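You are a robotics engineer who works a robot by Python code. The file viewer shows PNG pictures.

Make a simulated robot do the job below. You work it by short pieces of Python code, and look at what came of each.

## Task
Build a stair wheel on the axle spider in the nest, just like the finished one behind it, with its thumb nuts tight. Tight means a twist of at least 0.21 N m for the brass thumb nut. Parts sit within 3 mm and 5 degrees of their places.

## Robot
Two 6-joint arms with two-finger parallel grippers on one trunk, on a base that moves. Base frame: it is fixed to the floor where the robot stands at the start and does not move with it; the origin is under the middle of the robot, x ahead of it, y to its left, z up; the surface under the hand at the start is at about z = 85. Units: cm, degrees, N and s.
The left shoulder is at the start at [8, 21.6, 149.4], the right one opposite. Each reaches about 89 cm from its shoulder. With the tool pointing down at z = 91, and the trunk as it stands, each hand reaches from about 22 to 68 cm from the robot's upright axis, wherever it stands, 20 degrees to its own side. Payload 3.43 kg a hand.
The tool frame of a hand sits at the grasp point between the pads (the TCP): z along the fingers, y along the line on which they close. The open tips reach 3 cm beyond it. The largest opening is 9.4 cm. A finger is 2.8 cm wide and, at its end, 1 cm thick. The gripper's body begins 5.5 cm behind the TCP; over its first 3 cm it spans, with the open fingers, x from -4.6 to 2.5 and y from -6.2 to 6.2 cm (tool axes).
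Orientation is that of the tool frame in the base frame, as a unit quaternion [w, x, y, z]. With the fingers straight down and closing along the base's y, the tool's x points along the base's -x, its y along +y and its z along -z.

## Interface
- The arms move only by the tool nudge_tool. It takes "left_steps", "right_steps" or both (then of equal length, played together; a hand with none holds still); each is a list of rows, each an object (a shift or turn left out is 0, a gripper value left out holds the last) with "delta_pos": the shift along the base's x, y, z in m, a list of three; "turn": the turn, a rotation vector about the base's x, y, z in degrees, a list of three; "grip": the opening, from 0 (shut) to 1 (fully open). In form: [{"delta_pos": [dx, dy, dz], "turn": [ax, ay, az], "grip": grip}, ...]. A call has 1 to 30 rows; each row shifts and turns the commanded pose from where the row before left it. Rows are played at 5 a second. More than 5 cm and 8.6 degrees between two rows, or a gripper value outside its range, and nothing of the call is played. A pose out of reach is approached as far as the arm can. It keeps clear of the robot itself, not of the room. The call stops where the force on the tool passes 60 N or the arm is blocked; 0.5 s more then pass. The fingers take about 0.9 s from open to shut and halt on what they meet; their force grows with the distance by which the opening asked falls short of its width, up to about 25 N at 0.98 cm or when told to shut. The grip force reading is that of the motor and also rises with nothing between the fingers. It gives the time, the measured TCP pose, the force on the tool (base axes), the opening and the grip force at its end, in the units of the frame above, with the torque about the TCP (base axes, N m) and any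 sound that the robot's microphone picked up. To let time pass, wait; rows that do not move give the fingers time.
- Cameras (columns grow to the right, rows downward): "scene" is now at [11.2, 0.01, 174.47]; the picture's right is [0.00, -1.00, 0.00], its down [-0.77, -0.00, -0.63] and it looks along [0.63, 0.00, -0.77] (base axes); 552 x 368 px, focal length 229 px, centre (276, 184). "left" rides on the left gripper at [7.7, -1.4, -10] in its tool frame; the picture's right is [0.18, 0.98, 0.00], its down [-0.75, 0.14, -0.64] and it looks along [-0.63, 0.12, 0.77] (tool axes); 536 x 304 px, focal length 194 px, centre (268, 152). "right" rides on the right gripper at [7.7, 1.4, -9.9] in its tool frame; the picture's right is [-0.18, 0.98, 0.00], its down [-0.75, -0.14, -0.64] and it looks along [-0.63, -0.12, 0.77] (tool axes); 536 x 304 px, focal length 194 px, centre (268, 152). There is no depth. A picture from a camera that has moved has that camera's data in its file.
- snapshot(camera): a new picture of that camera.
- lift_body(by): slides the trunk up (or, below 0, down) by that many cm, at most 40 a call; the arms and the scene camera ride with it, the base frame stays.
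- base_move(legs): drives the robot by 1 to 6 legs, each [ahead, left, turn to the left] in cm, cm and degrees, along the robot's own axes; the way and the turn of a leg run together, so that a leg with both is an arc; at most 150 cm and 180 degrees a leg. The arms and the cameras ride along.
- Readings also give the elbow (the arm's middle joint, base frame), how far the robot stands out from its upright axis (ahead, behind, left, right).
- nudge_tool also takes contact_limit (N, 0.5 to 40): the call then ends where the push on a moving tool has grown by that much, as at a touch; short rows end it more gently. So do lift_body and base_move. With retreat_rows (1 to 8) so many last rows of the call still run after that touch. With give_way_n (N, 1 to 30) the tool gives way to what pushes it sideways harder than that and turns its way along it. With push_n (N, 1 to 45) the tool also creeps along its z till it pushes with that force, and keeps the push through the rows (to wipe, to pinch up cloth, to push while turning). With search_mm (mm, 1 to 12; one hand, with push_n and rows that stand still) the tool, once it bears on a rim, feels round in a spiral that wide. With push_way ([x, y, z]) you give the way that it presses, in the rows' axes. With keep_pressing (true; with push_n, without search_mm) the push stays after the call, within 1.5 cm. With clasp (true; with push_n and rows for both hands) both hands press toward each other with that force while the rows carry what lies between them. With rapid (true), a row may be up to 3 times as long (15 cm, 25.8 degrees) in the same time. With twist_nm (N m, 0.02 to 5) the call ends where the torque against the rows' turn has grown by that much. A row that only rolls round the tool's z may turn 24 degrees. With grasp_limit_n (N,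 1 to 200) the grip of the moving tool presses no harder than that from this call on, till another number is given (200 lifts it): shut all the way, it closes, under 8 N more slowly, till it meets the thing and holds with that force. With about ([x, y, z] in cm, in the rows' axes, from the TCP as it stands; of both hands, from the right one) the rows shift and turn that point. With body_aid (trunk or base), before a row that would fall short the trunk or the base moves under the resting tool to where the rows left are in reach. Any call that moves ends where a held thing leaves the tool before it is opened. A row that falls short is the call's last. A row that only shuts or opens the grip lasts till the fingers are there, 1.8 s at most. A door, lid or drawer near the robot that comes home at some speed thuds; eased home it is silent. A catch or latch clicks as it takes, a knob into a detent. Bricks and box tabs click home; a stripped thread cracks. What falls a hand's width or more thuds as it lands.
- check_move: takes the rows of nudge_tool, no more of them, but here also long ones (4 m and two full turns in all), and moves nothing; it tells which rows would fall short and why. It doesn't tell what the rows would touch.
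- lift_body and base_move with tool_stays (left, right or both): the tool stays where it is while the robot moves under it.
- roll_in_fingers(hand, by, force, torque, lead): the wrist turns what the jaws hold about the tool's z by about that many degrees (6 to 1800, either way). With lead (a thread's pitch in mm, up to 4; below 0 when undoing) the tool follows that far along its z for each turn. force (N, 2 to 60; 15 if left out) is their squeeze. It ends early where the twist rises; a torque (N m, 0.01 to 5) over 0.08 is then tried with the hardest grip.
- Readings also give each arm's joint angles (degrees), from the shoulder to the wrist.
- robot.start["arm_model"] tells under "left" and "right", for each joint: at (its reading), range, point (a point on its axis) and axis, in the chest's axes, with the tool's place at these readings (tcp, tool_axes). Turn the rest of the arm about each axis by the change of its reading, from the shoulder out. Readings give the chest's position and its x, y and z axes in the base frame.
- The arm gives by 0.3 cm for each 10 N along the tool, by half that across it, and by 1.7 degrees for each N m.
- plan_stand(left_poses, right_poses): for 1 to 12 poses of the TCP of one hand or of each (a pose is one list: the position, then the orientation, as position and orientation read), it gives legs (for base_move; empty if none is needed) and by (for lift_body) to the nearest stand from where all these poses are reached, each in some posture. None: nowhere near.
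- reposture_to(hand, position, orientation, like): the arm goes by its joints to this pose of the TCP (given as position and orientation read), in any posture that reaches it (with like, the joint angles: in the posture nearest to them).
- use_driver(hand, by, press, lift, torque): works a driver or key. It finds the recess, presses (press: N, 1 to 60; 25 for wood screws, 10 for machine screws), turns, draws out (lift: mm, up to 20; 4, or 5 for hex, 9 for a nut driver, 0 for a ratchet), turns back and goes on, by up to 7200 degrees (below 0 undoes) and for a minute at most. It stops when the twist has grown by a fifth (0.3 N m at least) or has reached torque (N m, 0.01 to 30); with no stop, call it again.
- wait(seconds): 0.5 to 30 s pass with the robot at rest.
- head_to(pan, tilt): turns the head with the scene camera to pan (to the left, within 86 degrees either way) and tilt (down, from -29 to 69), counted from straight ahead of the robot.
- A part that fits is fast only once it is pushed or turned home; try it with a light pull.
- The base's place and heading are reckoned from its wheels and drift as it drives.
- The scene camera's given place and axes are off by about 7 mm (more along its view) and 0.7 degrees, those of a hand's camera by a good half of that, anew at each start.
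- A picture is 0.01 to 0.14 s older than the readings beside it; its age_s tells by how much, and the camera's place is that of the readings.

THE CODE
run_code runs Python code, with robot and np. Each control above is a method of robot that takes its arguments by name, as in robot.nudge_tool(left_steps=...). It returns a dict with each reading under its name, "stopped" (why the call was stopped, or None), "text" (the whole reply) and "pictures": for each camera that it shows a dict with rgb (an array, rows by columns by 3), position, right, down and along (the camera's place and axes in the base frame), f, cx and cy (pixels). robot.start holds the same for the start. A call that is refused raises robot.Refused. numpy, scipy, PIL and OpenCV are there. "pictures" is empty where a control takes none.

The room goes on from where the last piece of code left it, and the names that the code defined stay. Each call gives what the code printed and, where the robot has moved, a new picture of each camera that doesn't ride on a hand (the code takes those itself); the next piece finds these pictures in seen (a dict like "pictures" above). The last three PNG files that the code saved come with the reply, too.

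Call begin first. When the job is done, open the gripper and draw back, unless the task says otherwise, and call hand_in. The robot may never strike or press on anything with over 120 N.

Request:
begin()

```text
The code runs in /workdir/runs/start0.
clock: 0.0
left_position: [53.48, 34.74, 99.92]
left_orientation: [0.001, 0.001, 1.0, 0.0]
left_wrist_force: [0.1, -0.4, 0.8]
left_torque: [0.05, -0.01, 0.04]
left_finger_gap: 9.4
left_gripper_force: 0.0
left_joint angles: [16.1, 19.6, 0.0, 84.2, 0.0, -103.8, -16.1]
left_elbow: [23.09, 25.75, 116.71]
right_position: [60.09, -21.3, 108.69]
right_orientation: [0.0, 0.0, 1.0, 0.001]
right_wrist_force: [-0.5, 0.6, -0.1]
right_torque: [-0.02, -0.02, -0.03]
right_finger_gap: 9.42
right_gripper_force: 0.0
right_joint angles: [-0.2, 30.2, 0.0, 83.3, 0.0, -113.6, 0.2]
right_elbow: [29.45, -21.56, 119.78]
trunk travel left (down, up): [-82.5, 1.5]
robot x, y, heading: [0.01, 0.07, 0.0]
stands out: [64.7, 33.2, 40.9, 30.4]
chest position: [-0.05, 0.01, 149.4]
chest axes: [[1.0, 0.0, -0.0003], [0.0, 1.0, 0.0], [0.0003, 0.0, 1.0]]
head pan, tilt: [0.0, 50.7]
at 0 s; pictures: scene
```

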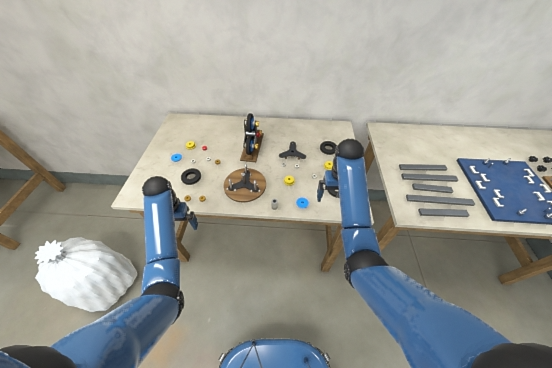

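```python
from PIL import Image
import cv2, json
print(robot.start.keys())
print(robot.start["arm_model"])
def save(p,name,scale=3,box=None):
    im=Image.fromarray(p['rgb'] if isinstance(p,dict) else p)
    if box: im=im.crop(box)
    im=im.resize((int(im.width*scale),int(im.height*scale)),Image.LANCZOS)
    im.save(name)
s=robot.snapshot(camera='scene')
print(s.keys(), s['text'])
p=s['pictures']['scene']
print({k:v for k,v in p.items() if k!='rgb'})
save(p,'scene.png',5,(110,95,380,230))
for c in ['left','right']:
    p=robot.snapshot(camera=c)['pictures'][c]
    print({k:v for k,v in p.items() if k!='rgb'})
    save(p,c+'.png',2.5)
```

```text
dict_keys(['stopped', 'text', 'clock', 'left_position', 'left_orientation', 'left_wrist_force', 'left_torque', 'left_finger_gap', 'left_gripper_force', 'left_joint angles', 'left_elbow', 'right_position', 'right_orientation', 'right_wrist_force', 'right_torque', 'right_finger_gap', 'right_gripper_force', 'right_joint angles', 'right_elbow', 'trunk travel left (down, up)', 'robot x, y, heading', 'stands out', 'chest position', 'chest axes', 'head pan, tilt', 'pictures', 'arm_model'])
{'left': {'at': [16.07, 19.65, 0.0, 84.18, 0.0, -103.83, -16.07], 'range': [[-107.0, 107.0], [-66.0, 124.0], [0.0, 0.0], [2.0, 147.0], [-164.0, 164.0], [-115.0, 115.0], [-172.0, 172.0]], 'point': [[7.96, 21.56, 10.21], [7.96, 21.56, 0.02], [11.48, 22.57, -10.22], [23.03, 25.9, -32.86], [33.36, 28.87, -34.02], [53.51, 34.68, -28.85], [53.51, 34.68, -35.85]], 'axis': [[-0.0003, 0.0, 1.0], [0.2768, -0.9609, 0.0], [0.0, 0.0, 0.0], [0.2768, -0.9609, 0.0], [-0.933, -0.2688, -0.2394], [0.2768, -0.9609, 0.0], [-0.0003, -0.0001, 1.0]], 'slides': [False, False, False, False, False, False, False], 'tcp': [53.52, 34.68, -49.35], 'tool_axes': [[-1.0, 0.0, -0.0003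], [0.0, 1.0, 0.0001], [0.0003, 0.0001, -1.0]]}, 'right': {'at': [-0.23, 30.24, 0.0, 83.31, 0.0, -113.55, 0.23], 'range': [[-107.0, 107.0], [-66.0, 124.0], [0.0, 0.0], [2.0, 147.0], [-164.0, 164.0], [-115.0, 115.0], [-172.0, 172.0]], 'point': [[7.96, -21.57, 10.21], [7.96, -21.57, 0.02], [13.44, -21.54, -9.37], [29.42, -21.48, -29.42], [40.21, -21.44, -28.75], [60.01, -21.36, -20.12], [60.01, -21.36, -27.12]], 'axis': [[0.0003, 0.0, -1.0], [0.004, -1.0, 0.0], [0.0, 0.0, 0.0], [0.004, -1.0, 0.0], [0.9166, 0.0037, 0.3997], [0.004, -1.0, 0.0], [0.0002, 0.0, -1.0]], 'slides': [False, False, False, False, False, False, False], 'tcp': [60.01, -21.36, -40.62], 'tool_axes': [[-1.0, 0.0001, -0.0002], [0.0001, 1.0, 0.0], [0.0002, 0.0, -1.0]]}}
dict_keys(['stopped', 'text', 'taken', 'pictures']) taken
{'position': array([1.1200e+01, 1.0000e-02, 1.7447e+02]), 'right': array([ 6.e-04, -1.e+00,  0.e+00]), 'down': array([-7.736e-01, -5.000e-04, -6.337e-01]), 'along': array([ 6.337e-01,  4.000e-04, -7.736e-01]), 'f': 229.0, 'cx': 276.0, 'cy': 184.0, 'age_s': 0.04}
{'position': array([ 45.87,  33.23, 109.84]), 'right': array([-1.844e-01,  9.829e-01,  3.000e-04]), 'down': array([0.7536, 0.1412, 0.642 ]), 'along': array([ 0.6309,  0.1187, -0.7667]), 'f': 194.3, 'cx': 268.0, 'cy': 152.0, 'age_s': 0.049}
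{'position': array([ 52.37, -19.97, 118.52]), 'right': array([1.838e-01, 9.830e-01, 4.000e-04]), 'down': array([ 0.7541, -0.1412,  0.6414]), 'along': array([ 0.6305, -0.1176, -0.7672]), 'f': 194.3, 'cx': 268.0, 'cy': 152.0, 'age_s': 0.027}
at 0 s; pictures: scene.png, left.png, right.png
```

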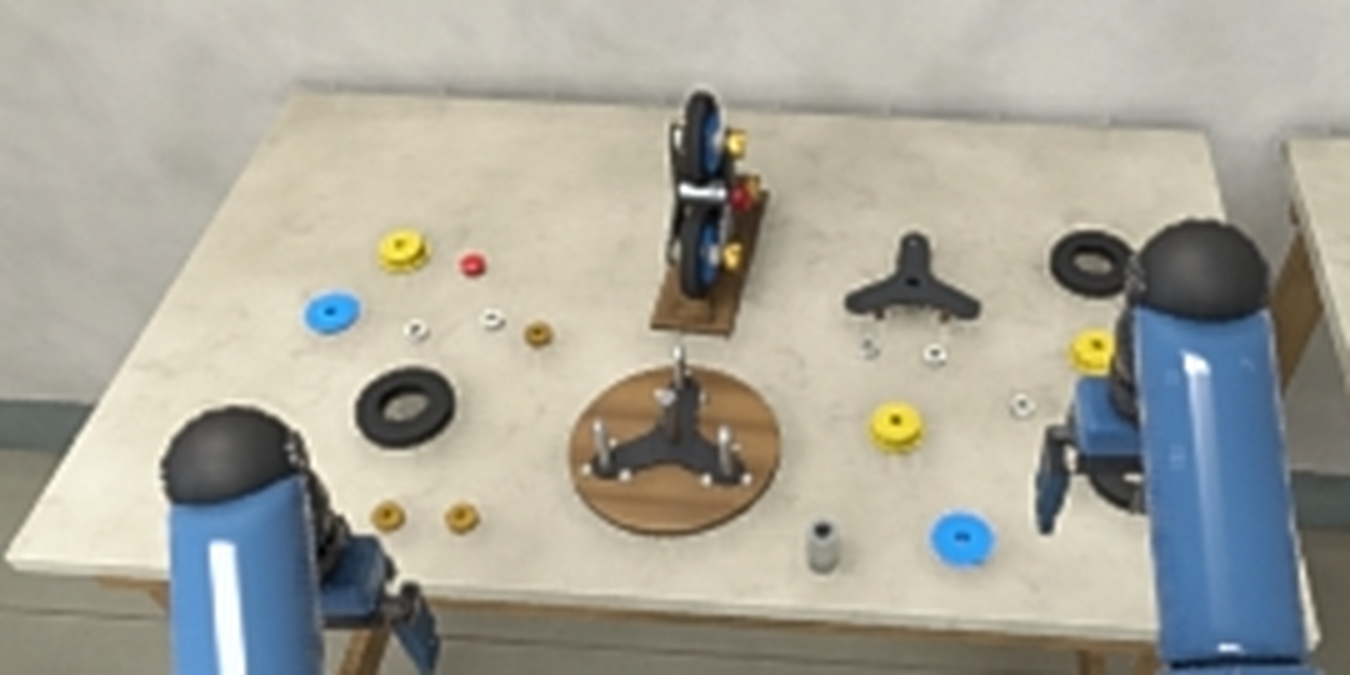

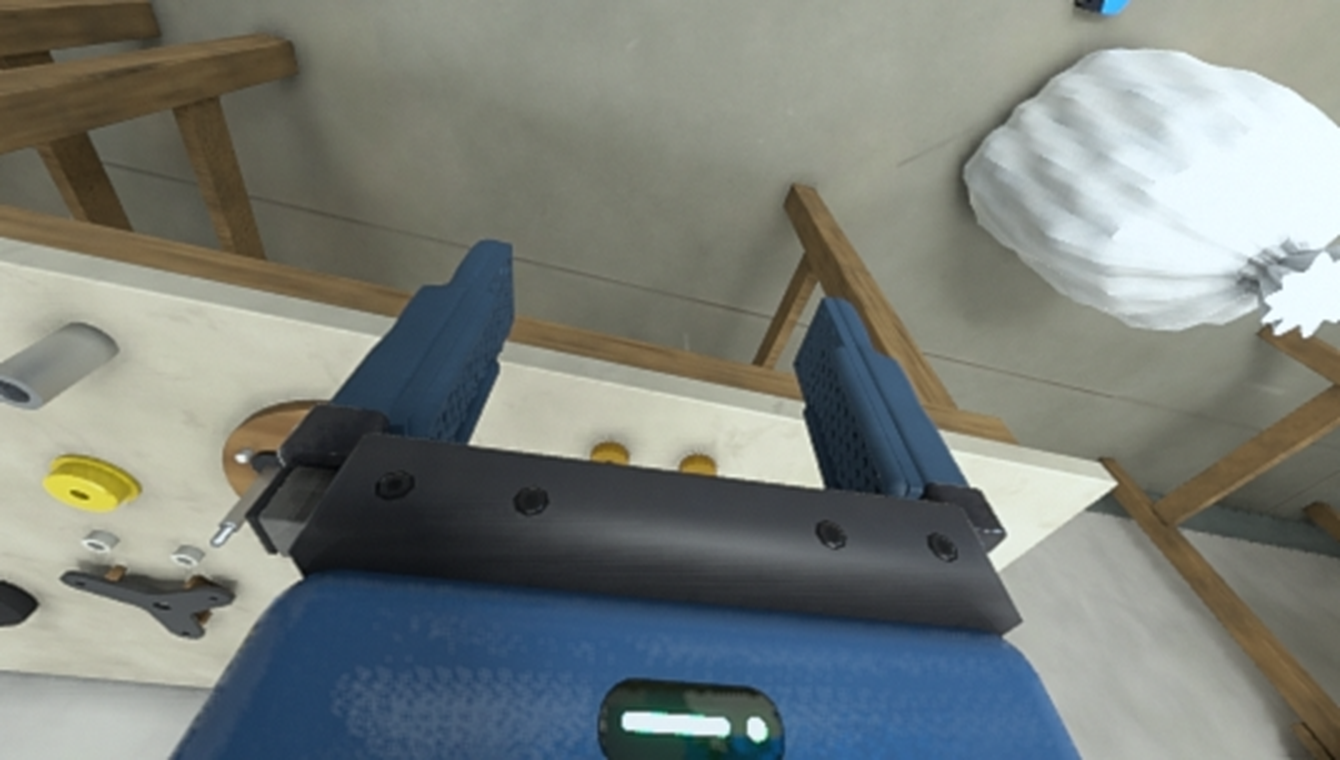

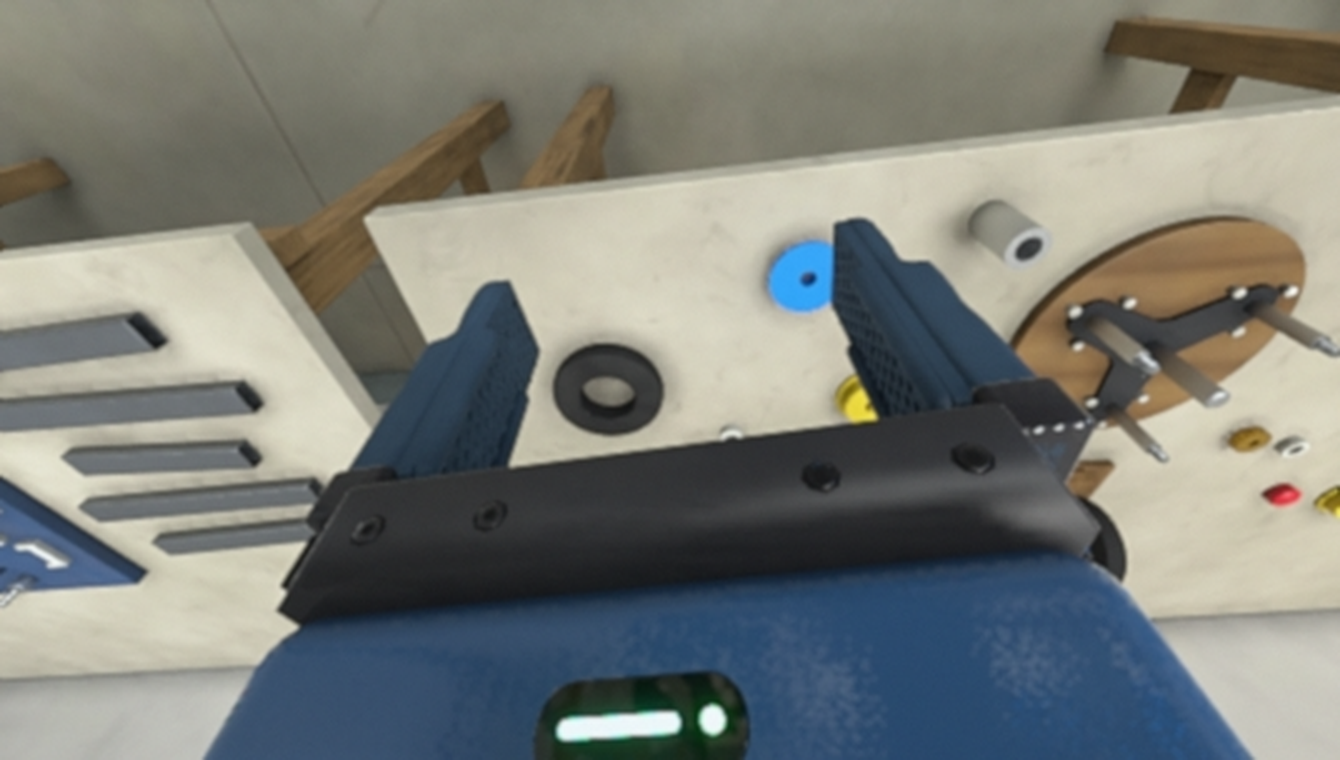

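```python
from scipy.spatial.transform import Rotation as Rot
np.set_printoptions(precision=3,suppress=True,linewidth=160)
def ray(p,u,v):
    d=np.array(p['along'])+np.array(p['right'])*(u-p['cx'])/p['f']+np.array(p['down'])*(v-p['cy'])/p['f']
    return np.array(p['position']),d/np.linalg.norm(d)
def onz(p,u,v,z):
    o,d=ray(p,u,v); return o+d*(z-o[2])/d[2]
def proj(p,X):
    X=np.asarray(X,float)-np.array(p['position'])
    z=X@np.array(p['along'])
    return np.stack([p['cx']+p['f']*(X@np.array(p['right']))/z,p['cy']+p['f']*(X@np.array(p['down']))/z],-1)
def snap(c): return robot.snapshot(camera=c)['pictures'][c]
S0=snap('scene')
for n,(u,v) in dict(yel1=(403,250),red=(472,265),blue1=(332,312),w1=(415,330),w2=(492,320),nut1=(538,334),tire1=(405,405),nut2=(388,516),nut3=(461,517),nest=(675,450),sleeve=(822,560),blue2=(962,540),yel2=(896,427),w3=(869,348),w4=(934,354),w5=(1021,405),spider=(913,283),tire2=(1095,262),yel3=(1095,352),tire3=(1135,480),mbase1=(652,327),mbase2=(733,335),mbase3=(770,192),tabA=(8,560),tabB=(295,95),tabC=(1205,133),tabD=(1320,640)).items():
    print(n,onz(S0,110+u/5,95+v/5,85.5))
```

```text
yel1 [113.475  49.918  85.5  ]
red [110.882  41.347  85.5  ]
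blue1 [103.132  55.349  85.5  ]
w1 [100.324  45.487  85.5  ]
w2 [101.882  37.352  85.5  ]
nut1 [99.717 31.926 85.5  ]
tire1 [89.401 44.005 85.5  ]
nut2 [75.282 42.3   85.5  ]
nut3 [75.169 35.298 85.5  ]
nest [83.424 15.569 85.5  ]
sleeve [70.283  0.79  85.5  ]
blue2 [ 72.538 -12.366  85.5  ]
yel2 [86.452 -6.658 85.5  ]
w3 [97.617 -4.145 85.5  ]
w4 [ 96.726 -11.109  85.5  ]
w5 [ 89.439 -19.69   85.5  ]
spider [107.878  -9.358  85.5  ]
tire2 [111.44  -30.554  85.5  ]
yel3 [ 97.034 -28.45   85.5  ]
tire3 [ 79.665 -29.834  85.5  ]
mbase1 [100.803  19.594  85.5  ]
mbase2 [99.577 10.641 85.5  ]
mbase3 [124.186   7.44   85.5  ]
tabA [70.238 76.335 85.5  ]
tabB [144.663  71.782  85.5  ]
tabC [136.262 -48.4    85.5  ]
tabD [ 61.887 -43.15   85.5  ]
at 0 s; pictures: none, as the robot has not moved
```

```python
ST=dict(robot.start)
def upd(r):
    global ST
    for k,v in r.items():
        if k not in('pictures',): ST[k]=v
    return r
def q2R(q): return Rot.from_quat([q[1],q[2],q[3],q[0]])
def R2q(R):
    x,y,z,w=R.as_quat(); return [w,x,y,z]
def pose(h): return np.array(ST[h+'_position'],float), q2R(ST[h+'_orientation'])
RDOWN=Rot.from_quat([0,1,0,0])
def Rd(yaw=0,pitch=0):
    # pitch>0 : fingers point forward (away from camera side)
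    return Rot.from_euler('z',yaw,degrees=True)*Rot.from_euler('y',-pitch,degrees=True)*RDOWN
def brief(r,h=None):
    for hh in ([h] if h else ['left','right']):
        if hh+'_position' in r:
            R=q2R(r[hh+'_orientation'])
            print(hh,'p',r[hh+'_position'],'z',R.apply([0,0,1]),'yaw %.1f'%np.degrees(np.arctan2(-R.apply([0,1,0])[0],R.apply([0,1,0])[1])),'F',r[hh+'_wrist_force'],'T',r[hh+'_torque'],'gap',r[hh+'_finger_gap'],'gf',r[hh+'_gripper_force'])
    if r.get('stopped'): print('STOPPED:',r['stopped'])
r=upd(robot.head_to(pan=0,tilt=69)); print(r['text'])
save(snap('scene'),'a.png',2.5)
r=upd(robot.head_to(pan=0,tilt=50))
```

```text
clock: 1.2
left_position: [53.47, 34.74, 99.93]
left_orientation: [0.001, 0.001, 1.0, 0.0]
left_wrist_force: [0.2, 0.0, 0.6]
left_torque: [-0.02, 0.02, -0.01]
left_finger_gap: 9.4
left_gripper_force: 0.0
left_joint angles: [16.1, 19.7, 0.0, 84.2, 0.0, -103.8, -16.1]
left_elbow: [23.09, 25.75, 116.71]
right_position: [60.08, -21.3, 108.7]
right_orientation: [0.0, 0.0, 1.0, 0.001]
right_wrist_force: [0.2, 0.1, -0.4]
right_torque: [0.01, 0.01, -0.01]
right_finger_gap: 9.42
right_gripper_force: 0.0
right_joint angles: [-0.2, 30.2, 0.0, 83.3, 0.0, -113.6, 0.2]
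right_elbow: [29.45, -21.56, 119.78]
trunk travel left (down, up): [-82.5, 1.5]
robot x, y, heading: [0.01, 0.07, 0.0]
stands out: [64.7, 33.2, 40.9, 30.4]
chest position: [-0.06, 0.01, 149.4]
chest axes: [[1.0, 0.0, -0.0002], [0.0, 1.0, 0.0], [0.0002, 0.0, 1.0]]
head pan, tilt: [0.0, 68.8]
at 2 s; pictures: scene, a.png
```

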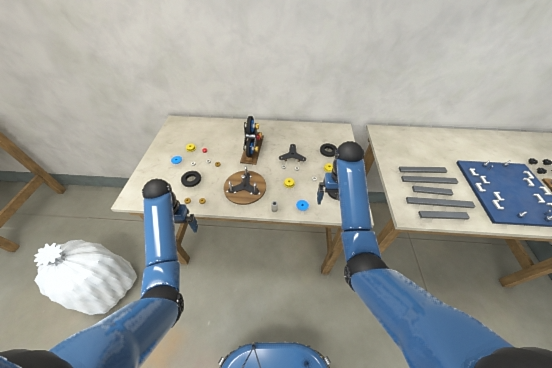

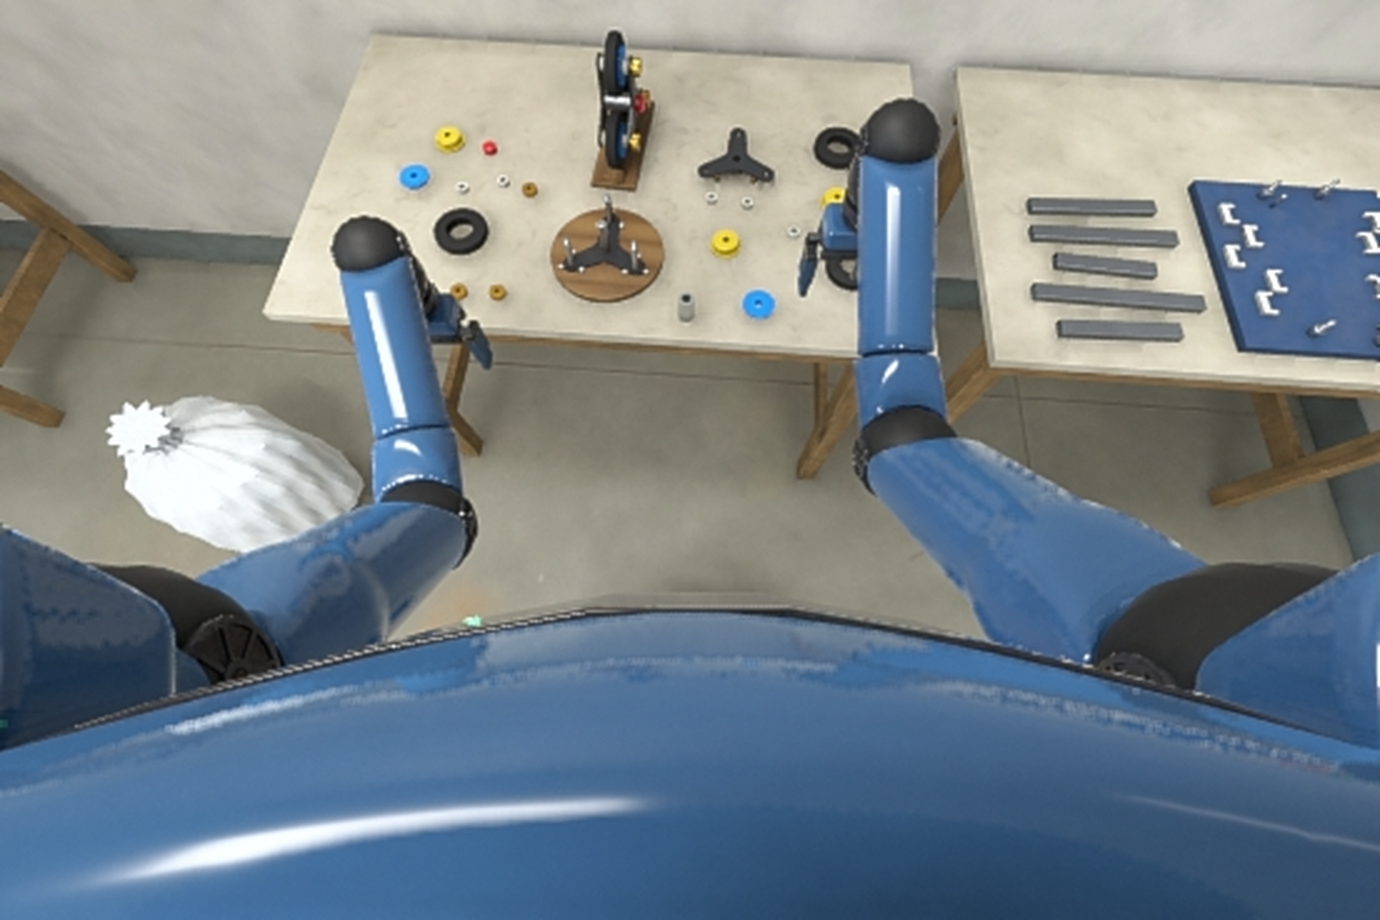

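```python
def rows_to(h,pos=None,R=None,grip=None,step=4.0,astep=7.5,nmin=1,frm=None):
    p0,R0=frm if frm else pose(h)
    dp=np.zeros(3) if pos is None else np.array(pos,float)-p0
    rv=np.zeros(3) if R is None else np.degrees((R*R0.inv()).as_rotvec())
    n=int(max(nmin,np.ceil(np.linalg.norm(dp)/step),np.ceil(np.linalg.norm(rv)/astep)))
    rows=[]
    for i in range(n):
        r={'delta_pos':[float(x) for x in dp/n/100],'turn':[float(x) for x in rv/n]}
        if grip is not None: r['grip']=float(grip)
        rows.append(r)
    return rows
def play(h,rows,**kw):
    r=None
    for i in range(0,len(rows),30):
        r=upd(robot.nudge_tool(**{h+'_steps':rows[i:i+30]},**kw))
        if r.get('stopped'): break
    return r
def go(h,pos=None,R=None,grip=None,step=4.0,astep=7.5,nmin=1,quiet=False,**kw):
    r=play(h,rows_to(h,pos,R,grip,step,astep,nmin),**kw)
    if not quiet or r.get('stopped'): brief(r,h)
    return r
def chk(h,pos=None,R=None):
    r=robot.check_move(**{h+'_steps':rows_to(h,pos,R,step=15,astep=30)})
    return r['text']
print(chk('left',[48,38,112],Rd(0,30)))
print(chk('right',[48,-25,112],Rd(0,30)))
r=go('left',[48,38,112],Rd(0,30)); print(r['text'])
r=go('right',[48,-25,112],Rd(0,30))
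r=upd(robot.base_move(legs=[[30,10,0]])); print(r['text'])
```

```text
every row is in reach
every row is in reach
left p [47.88, 38.05, 111.89] z [ 0.499  0.002 -0.867] yaw 0.0 F [-0.5, 0.4, 0.0] T [0.0, -0.01, -0.01] gap 9.4 gf 0.0
clock: 3.7
left_position: [47.88, 38.05, 111.89]
left_orientation: [0.258, 0.0, 0.966, 0.001]
left_wrist_force: [-0.5, 0.4, 0.0]
left_torque: [0.0, -0.01, -0.01]
left_finger_gap: 9.4
left_gripper_force: 0.0
left_joint angles: [29.3, 4.3, 0.0, 122.7, 14.3, -100.1, -23.3]
left_elbow: [13.46, 24.61, 113.49]
right_position: [60.06, -21.29, 108.8]
right_orientation: [0.0, 0.0, 1.0, 0.001]
right_wrist_force: [-0.1, -1.0, -0.9]
right_torque: [-0.04, -0.03, -0.01]
right_finger_gap: 9.42
right_gripper_force: 0.1
right_joint angles: [-0.2, 30.3, 0.0, 83.2, 0.0, -113.5, 0.2]
right_elbow: [29.5, -21.47, 120.05]
left joints allow a turn about the tool's z of: [140.0, -190.0]
trunk travel left (down, up): [-82.5, 1.5]
robot x, y, heading: [0.01, 0.07, 0.0]
stands out: [64.6, 33.2, 44.4, 30.4]
chest position: [-0.13, -0.07, 149.44]
chest axes: [[1.0, -0.0001, 0.0005], [0.0001, 1.0, -0.0001], [-0.0005, 0.0001, 1.0]]
head pan, tilt: [0.0, 50.1]
right p [48.01, -25.22, 112.1] z [ 0.502  0.002 -0.865] yaw 0.1 F [-0.5, -0.4, -1.2] T [0.01, -0.02, -0.01] gap 9.42 gf 0.0
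clock: 8.6
left_position: [77.75, 48.04, 112.02]
left_orientation: [0.258, 0.0, 0.966, 0.001]
left_wrist_force: [-1.2, -0.2, -0.3]
left_torque: [-0.01, 0.03, 0.01]
left_finger_gap: 9.4
left_gripper_force: 0.1
left_joint angles: [29.3, 4.4, 0.0, 122.8, 14.3, -100.2, -23.3]
left_elbow: [43.74, 34.45, 113.42]
right_position: [77.78, -15.39, 111.96]
right_orientation: [0.259, 0.001, 0.966, 0.0]
right_wrist_force: [-0.7, -0.9, 0.1]
right_torque: [0.0, 0.01, 0.02]
right_finger_gap: 9.42
right_gripper_force: 0.0
right_joint angles: [7.2, -1.6, 0.0, 129.8, 3.8, -98.4, -5.7]
right_elbow: [40.55, -11.96, 113.27]
trunk travel left (down, up): [-82.5, 1.5]
robot x, y, heading: [30.02, 9.81, -0.3]
stands out: [50.6, 39.9, 44.4, 35.3]
chest position: [29.74, 9.79, 149.32]
chest axes: [[1.0, -0.0009, 0.0008], [0.0009, 1.0, 0.0002], [-0.0008, -0.0002, 1.0]]
head pan, tilt: [0.0, 50.1]
at 9 s; pictures: scene
```

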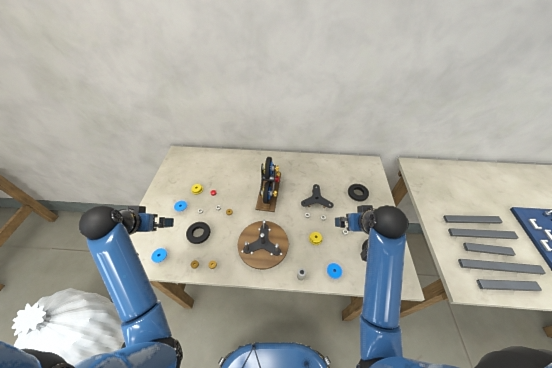

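```python
def show(p,name,scale=2.5,box=None,flip=True):
    im=Image.fromarray(p['rgb'])
    if box: im=im.crop(box)
    im=im.resize((int(im.width*scale),int(im.height*scale)),Image.BICUBIC)
    if flip: im=im.rotate(180)
    im.save(name)
L=snap('left');Rr=snap('right');S1=snap('scene')
show(L,'l.png');show(Rr,'r.png');save(S1,'s.png',5,(130,135,430,310))
```

```text
at 9 s; pictures: l.png, r.png, s.png
```

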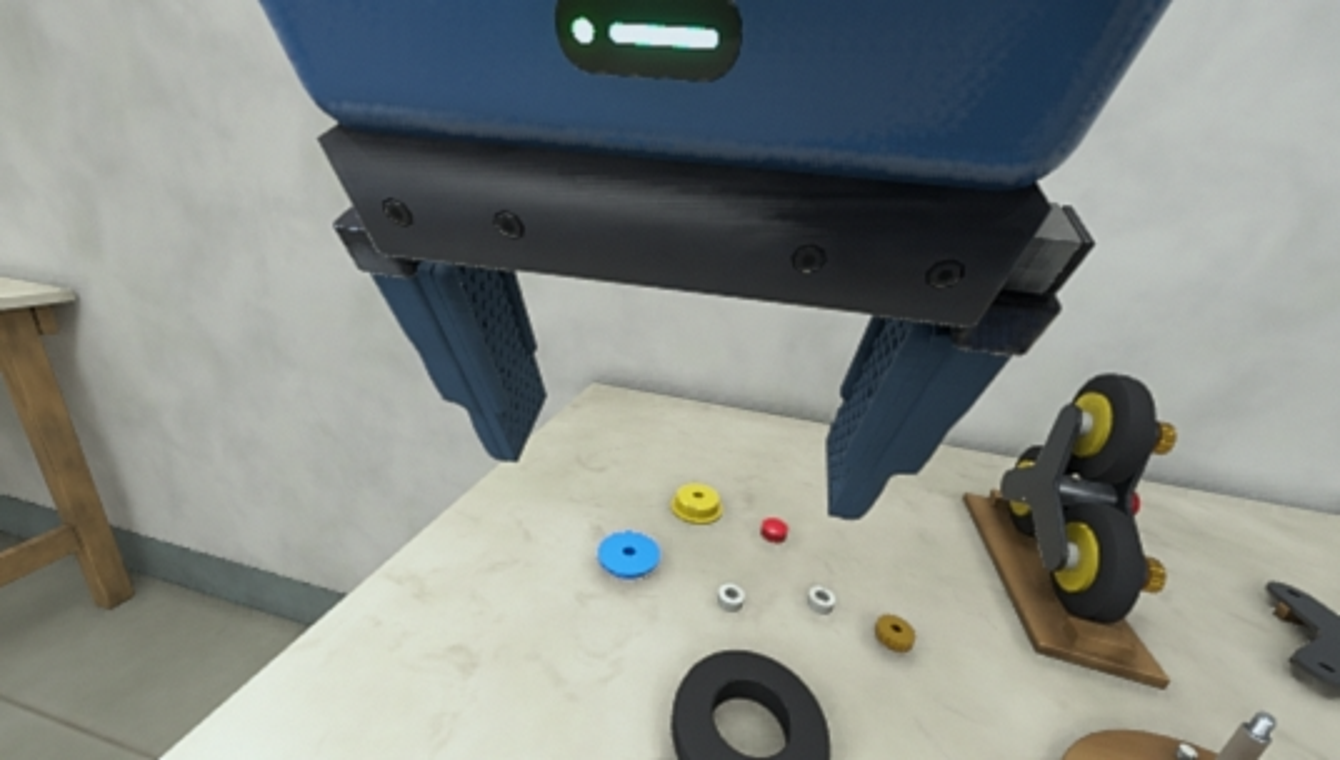

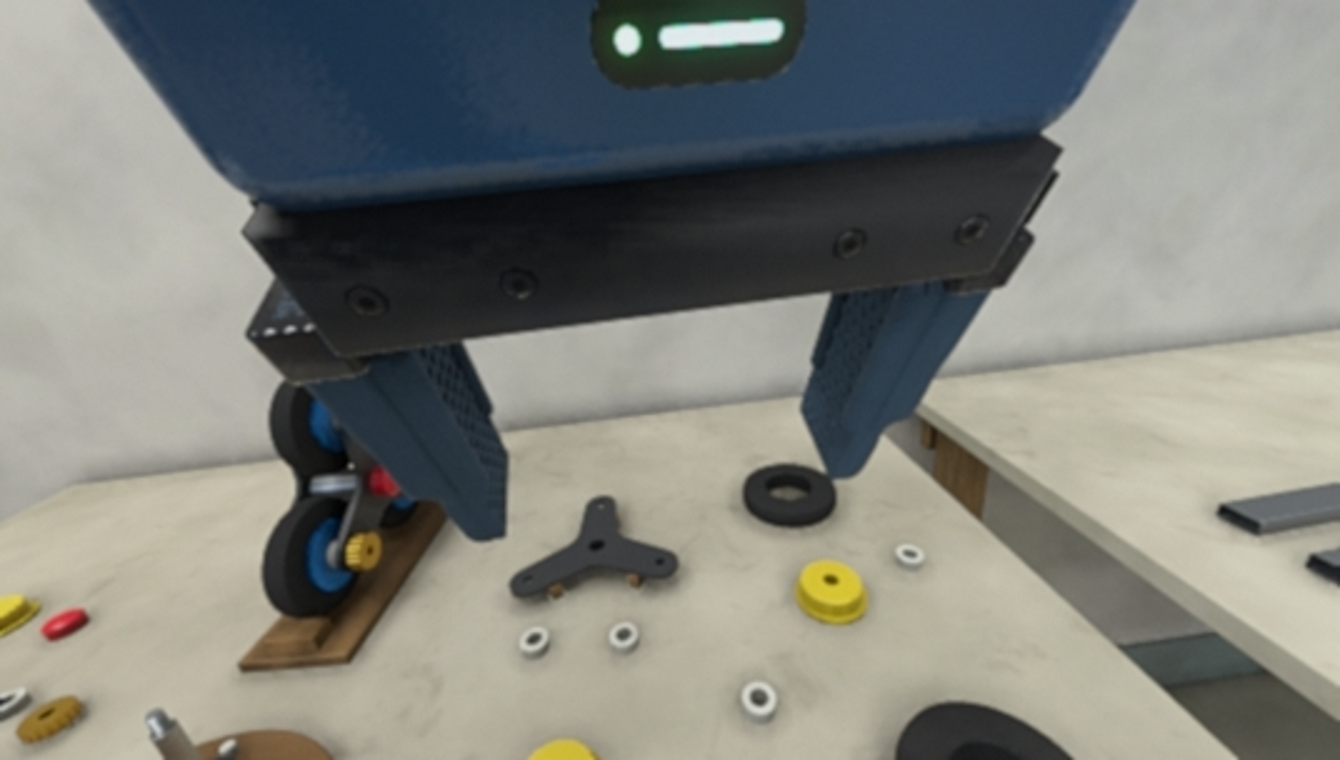

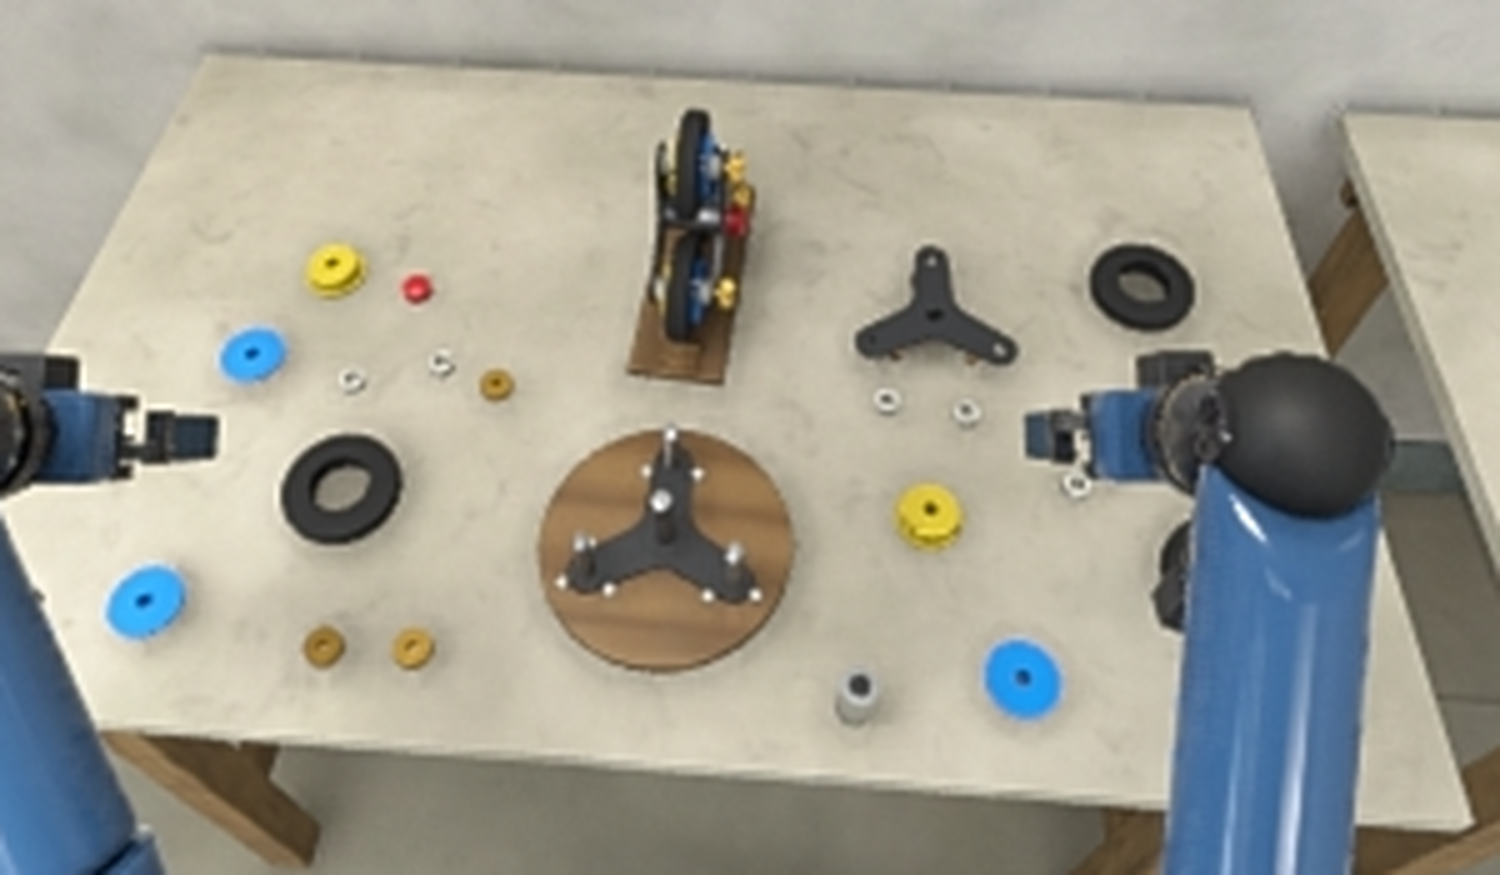

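```python
P0={}
for n,(u,v) in dict(yel1=(335,270),red=(417,288),blue1=(252,355),w1=(351,380),w2=(441,364),nut1=(496,385),tire1=(342,488),nut2=(323,647),nut3=(412,648),blue3=(146,602),nest=(666,548),sleeve=(857,705),blue2=(1022,679),yel2=(929,517),w3=(886,401),w4=(966,411),w5=(1077,485),spider=(934,314),tire2=(1142,286),mbase1=(628,375),mbase2=(723,383),tabA=(100,728),tabD=(1472,824)).items():
    P0[n]=onz(S1,130+u/5,135+v/5,85.7); print(n,P0[n])
for n,(u,v) in dict(w6=(909,556),yel3=(831,595),w5=(759,700),w4=(623,636),w3=(534,641),tire2=(790,493)).items():
    X=onz(Rr,536-u/2.5,304-v/2.5,85.7); print('R',n,X); P0.setdefault(n,X)
q=[0,0,1,0]
def PP(n,z=88): return [float(P0[n][0]),float(P0[n][1]),z]+q
print(robot.plan_stand(left_poses=[PP('yel1'),PP('yel1',96),PP('red'),PP('blue3'),PP('nest',103),PP('nut3')],right_poses=[PP('tire2'),PP('tire2',96),PP('w6'),PP('nest',103),PP('sleeve'),PP('blue2')])['text'])
```

```text
yel1 [112.23   49.089  85.7  ]
red [109.964  40.54   85.7  ]
blue1 [102.031  54.609  85.7  ]
w1 [99.247 44.742 85.7  ]
w2 [101.014  36.736  85.7  ]
nut1 [98.698 31.311 85.7  ]
tire1 [88.227 43.177 85.7  ]
nut2 [74.451 41.669 85.7  ]
nut3 [74.37  34.692 85.7  ]
blue3 [78.096 56.709 85.7  ]
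nest [82.712 15.131 85.7  ]
sleeve [70.012  0.211 85.7  ]
blue2 [ 71.958 -12.605  85.7  ]
yel2 [85.5   -6.974 85.7  ]
w3 [96.966 -4.349 85.7  ]
w4 [ 95.907 -11.477  85.7  ]
w5 [ 88.494 -20.052  85.7  ]
spider [106.779  -9.835  85.7  ]
tire2 [110.188 -30.665  85.7  ]
mbase1 [99.788 19.252 85.7  ]
mbase2 [98.909 10.467 85.7  ]
tabA [68.348 56.96  85.7  ]
tabD [ 61.743 -42.926  85.7  ]
R w6 [ 97.244 -37.194  85.7  ]
R yel3 [ 94.868 -28.824  85.7  ]
R w5 [ 87.875 -20.399  85.7  ]
R w4 [ 95.044 -11.982  85.7  ]
R w3 [96.28  -5.123 85.7  ]
R tire2 [109.129 -31.166  85.7  ]
legs: None
by: None
at 9 s; pictures: scene
```

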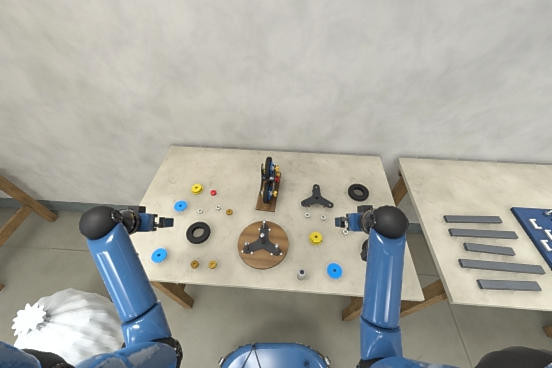

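```python
print(chk('right',[72,-15,108],Rd(0,0)))
go('right',[72,-15,108],Rd(0,0))
print(chk('right',[72,-15,108],Rd(120,0)))
go('right',[72,-15,108],Rd(120,0))
print(ST['right_joint angles'])
Rr=snap('right');show(Rr,'r.png')
```

```text
right hand would fall short: row 2 (row 2: joint 5 at its end (1 is at the shoulder); short by 2.8 cm and 13.0 degrees; no clear posture reaches the last pose from here; it does with the base -14.1 cm ahead and 14.1 to the left; it does with the tool turned by [11.0, -11.0, 0.0] degrees about the base axes; with body_aid the robot looks for a place from which the rows are in reach)
right p [74.42, -15.3, 109.13] z [ 0.199  0.004 -0.98 ] yaw 0.0 F [0.5, -0.1, 0.0] T [-0.04, 0.0, 0.02] gap 9.42 gf 0.0
right hand would fall short: row 1, 2, 3, 4, 5 (row 1: joint 5 at its end (1 is at the shoulder); short by 0.3 cm and 13.0 degrees; no clear posture reaches the last pose from here; it does with the base -14.1 cm ahead and 14.1 to the left; it does with the tool turned by [8.0, -13.0, 0.0] degrees about the base axes; with body_aid the robot looks for a place from which the rows are in reach)
right p [74.2, -15.2, 108.72] z [ 0.19   0.02  -0.982] yaw 14.4 F [0.7, 0.3, 0.2] T [0.0, -0.03, -0.01] gap 9.42 gf 0.1
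[6.7, 1.4, 0.0, 124.6, 2.7, -115.2, -19.9]
at 11 s; pictures: scene, r.png
```

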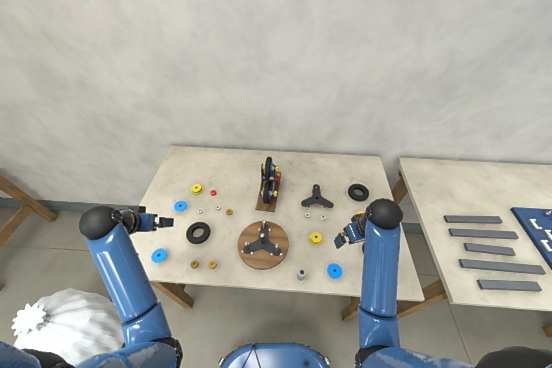

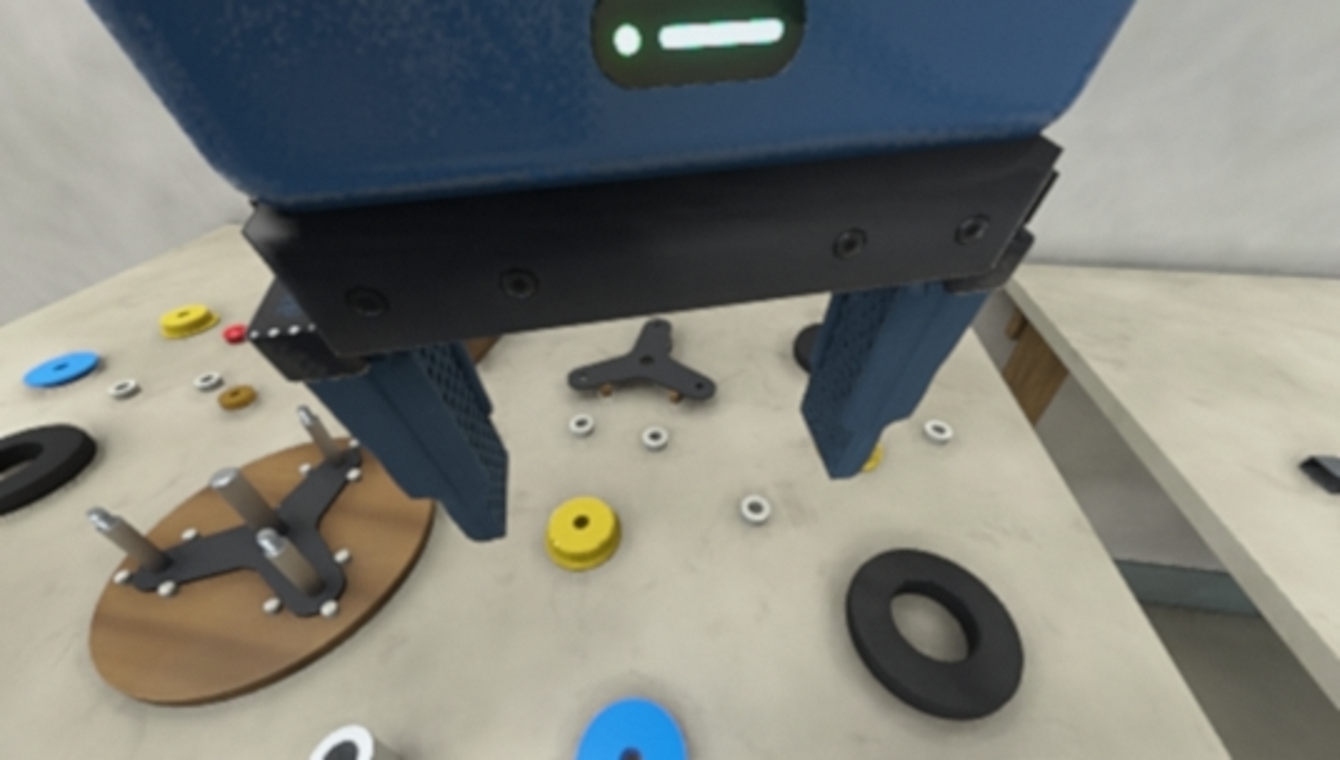

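```python
def gochk(h,pos=None,R=None,**kw):
    t=chk(h,pos,R)
    if not t.startswith('every row'):
        print('NOT MOVED:',t); return None
    return go(h,pos,R,**kw)
gochk('right',[74,-15,103],Rd(15,0))
gochk('right',[74,-15,103],Rd(140,0))
print(ST['right_joint angles'])
Rr=snap('right');show(Rr,'r.png')
def reach(dh,tcpz,shz):
    # dh horizontal distance from shoulder; tool down. returns (ok, elbow angle, wrist pitch)
    a,b=36.4,31.97; dz=tcpz+20.5-shz; D=np.hypot(dh,dz)
    if D>a+b-0.3: return None
    el=np.degrees(np.arccos((D*D-a*a-b*b)/(2*a*b)))
    al=np.degrees(np.arctan2(dh,-dz))-np.degrees(np.arccos((a*a+D*D-b*b)/(2*a*D)))
    return round(al+el)
for shz in (150.5,140,130):
    print(shz)
    for z in (88,95,100,104):
        print(z,[reach(d,z,shz) for d in range(15,70,5)])
```

```text
right p [74.07, -14.76, 103.0] z [ 0.006  0.003 -1.   ] yaw 14.8 F [-0.8, -0.2, 0.1] T [-0.04, 0.0, 0.01] gap 9.42 gf 0.0
right p [74.05, -15.3, 103.03] z [ 0.003 -0.003 -1.   ] yaw 139.9 F [0.1, 0.3, -0.6] T [0.01, 0.01, 0.0] gap 9.42 gf 0.0
[5.3, 3.5, 0.0, 111.8, -0.3, -115.1, -145.5]
150.5
88 [73, 77, 79, 80, 80, 78, 75, 68, None, None, None]
95 [85, 89, 91, 92, 92, 91, 88, 84, 76, None, None]
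100 [94, 98, 101, 102, 101, 100, 97, 93, 87, 75, None]
104 [102, 106, 108, 109, 108, 107, 104, 100, 94, 85, None]
140
88 [91, 95, 98, 99, 99, 97, 94, 90, 84, 70, None]
95 [105, 109, 111, 112, 111, 109, 106, 102, 96, 88, None]
100 [116, 120, 122, 122, 120, 118, 114, 110, 104, 96, 81]
104 [127, 130, 131, 130, 128, 125, 121, 116, 110, 102, 90]
130
88 [112, 116, 117, 118, 117, 114, 111, 107, 101, 93, None]
95 [130, 133, 133, 132, 130, 126, 122, 118, 111, 104, 91]
100 [147, 147, 145, 142, 139, 135, 130, 125, 118, 110, 99]
104 [163, 159, 155, 151, 146, 141, 136, 130, 123, 115, 104]
at 15 s; pictures: scene, r.png
```

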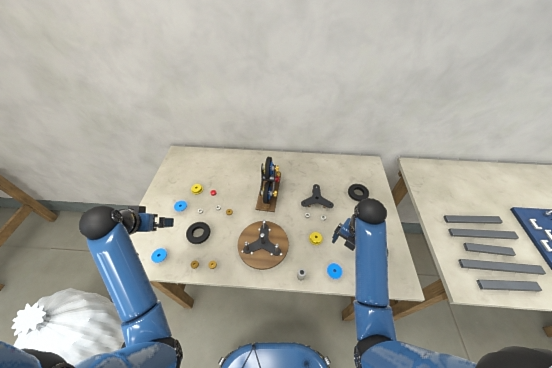

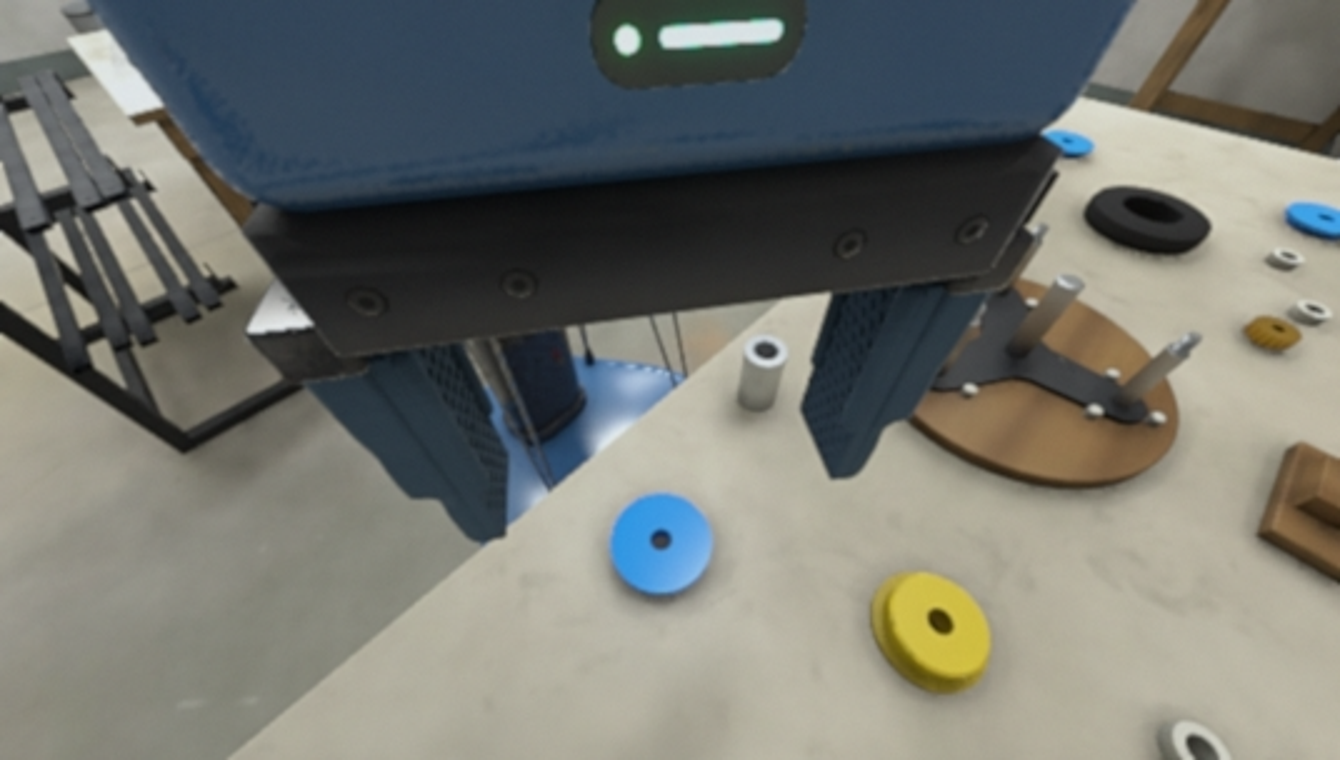

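```python
go('right',[74,-20,103],Rd(0,0))
r=upd(robot.base_move(legs=[[12,1,0]],contact_limit=15)); print(r['text'])
r=upd(robot.lift_body(by=1.0)); brief(r)
gochk('left',[88,17,108],Rd(0,35))
L=snap('left');show(L,'l.png')
```

```text
right p [73.92, -19.96, 102.97] z [-0.004  0.004 -1.   ] yaw -0.2 F [-0.1, -0.1, 0.1] T [0.0, -0.01, -0.05] gap 9.42 gf 0.0
clock: 22.7
left_position: [89.46, 48.96, 112.07]
left_orientation: [0.258, 0.001, 0.966, 0.0]
left_wrist_force: [-0.8, -0.9, 0.0]
left_torque: [-0.01, 0.03, 0.0]
left_finger_gap: 9.4
left_gripper_force: 0.0
left_joint angles: [29.3, 4.4, 0.0, 122.8, 14.3, -100.2, -23.3]
left_elbow: [55.69, 35.38, 113.4]
right_position: [85.52, -19.06, 103.15]
right_orientation: [-0.002, 0.001, 1.0, 0.002]
right_wrist_force: [0.1, 1.2, 0.9]
right_torque: [-0.02, 0.0, 0.0]
right_finger_gap: 9.42
right_gripper_force: 0.1
right_joint angles: [12.8, 4.6, 0.0, 110.4, 0.1, -115.3, -12.7]
right_elbow: [55.99, -12.39, 113.76]
trunk travel left (down, up): [-82.5, 1.5]
robot x, y, heading: [41.9, 10.6, 0.0]
stands out: [50.5, 40.8, 44.4, 35.9]
chest position: [41.54, 10.83, 149.44]
chest axes: [[1.0, -0.0024, 0.0005], [0.0024, 1.0, 0.0001], [-0.0005, 0.0, 1.0]]
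head pan, tilt: [0.0, 50.1]
left p [89.57, 48.95, 112.96] z [ 0.499 -0.001 -0.867] yaw -0.1 F [0.0, -0.1, 0.0] T [0.03, 0.03, -0.01] gap 9.4 gf 0.0
right p [85.43, -19.03, 104.03] z [-0.004  0.004 -1.   ] yaw -0.1 F [-0.2, -0.3, -0.7] T [0.01, 0.02, 0.02] gap 9.42 gf 0.1
left p [87.99, 16.49, 107.77] z [ 0.574  0.001 -0.819] yaw -0.1 F [-0.1, -0.5, 0.0] T [0.02, 0.04, 0.0] gap 9.4 gf 0.0
at 26 s; pictures: scene, l.png
```

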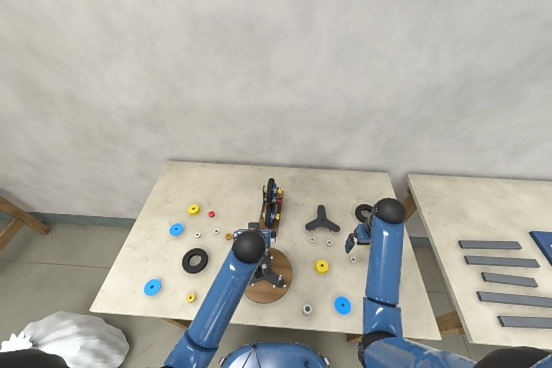

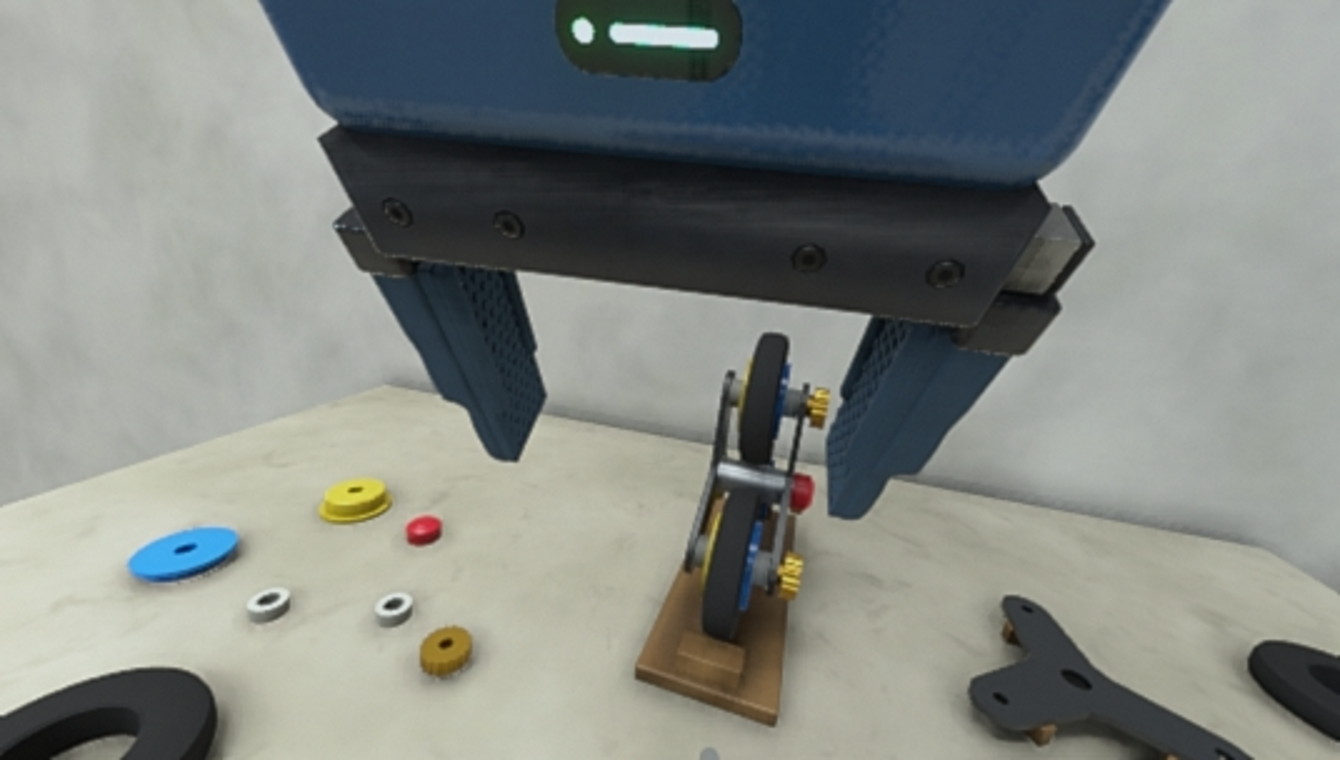

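```python
def tri(obs):
    A=np.zeros((3,3));b=np.zeros(3)
    for p,u,v in obs:
        o,d=ray(p,u,v);M=np.eye(3)-np.outer(d,d);A+=M;b+=M@o
    X=np.linalg.solve(A,b)
    return X,[np.round(proj(p,X)-[u,v],1) for p,u,v in obs]
def fl(x,y,s=2.5): return 536-x/s,304-y/s
La=L
print(tri([(La,*fl(818,408)),(S1,130+737/5,135+163/5)]))
print(tri([(La,*fl(790,575)),(S1,130+726/5,135+292/5)]))
print(tri([(La,*fl(803,492)),(S1,130+737/5,135+222/5)]))
gochk('left',[97,15.5,107],Rd(0,22))
Lb=snap('left');show(Lb,'l.png');show(Lb,'l2.png',7,(170,20,300,180))
```

```text
(array([111.962,   8.704, 100.968]), [array([2.7, 1.2]), array([1.1, 0.4])])
(array([104.635,   9.76 ,  91.57 ]), [array([2.6, 2. ]), array([0.9, 0.5])])
(array([110.472,   8.782,  94.697]), [array([2.1, 1.2]), array([0.9, 0.4])])
left p [96.92, 15.83, 106.95] z [ 0.375 -0.01  -0.927] yaw -0.2 F [0.2, 0.2, -0.4] T [-0.02, 0.0, 0.03] gap 9.4 gf 0.1
at 27 s; pictures: scene, l.png, l2.png
```

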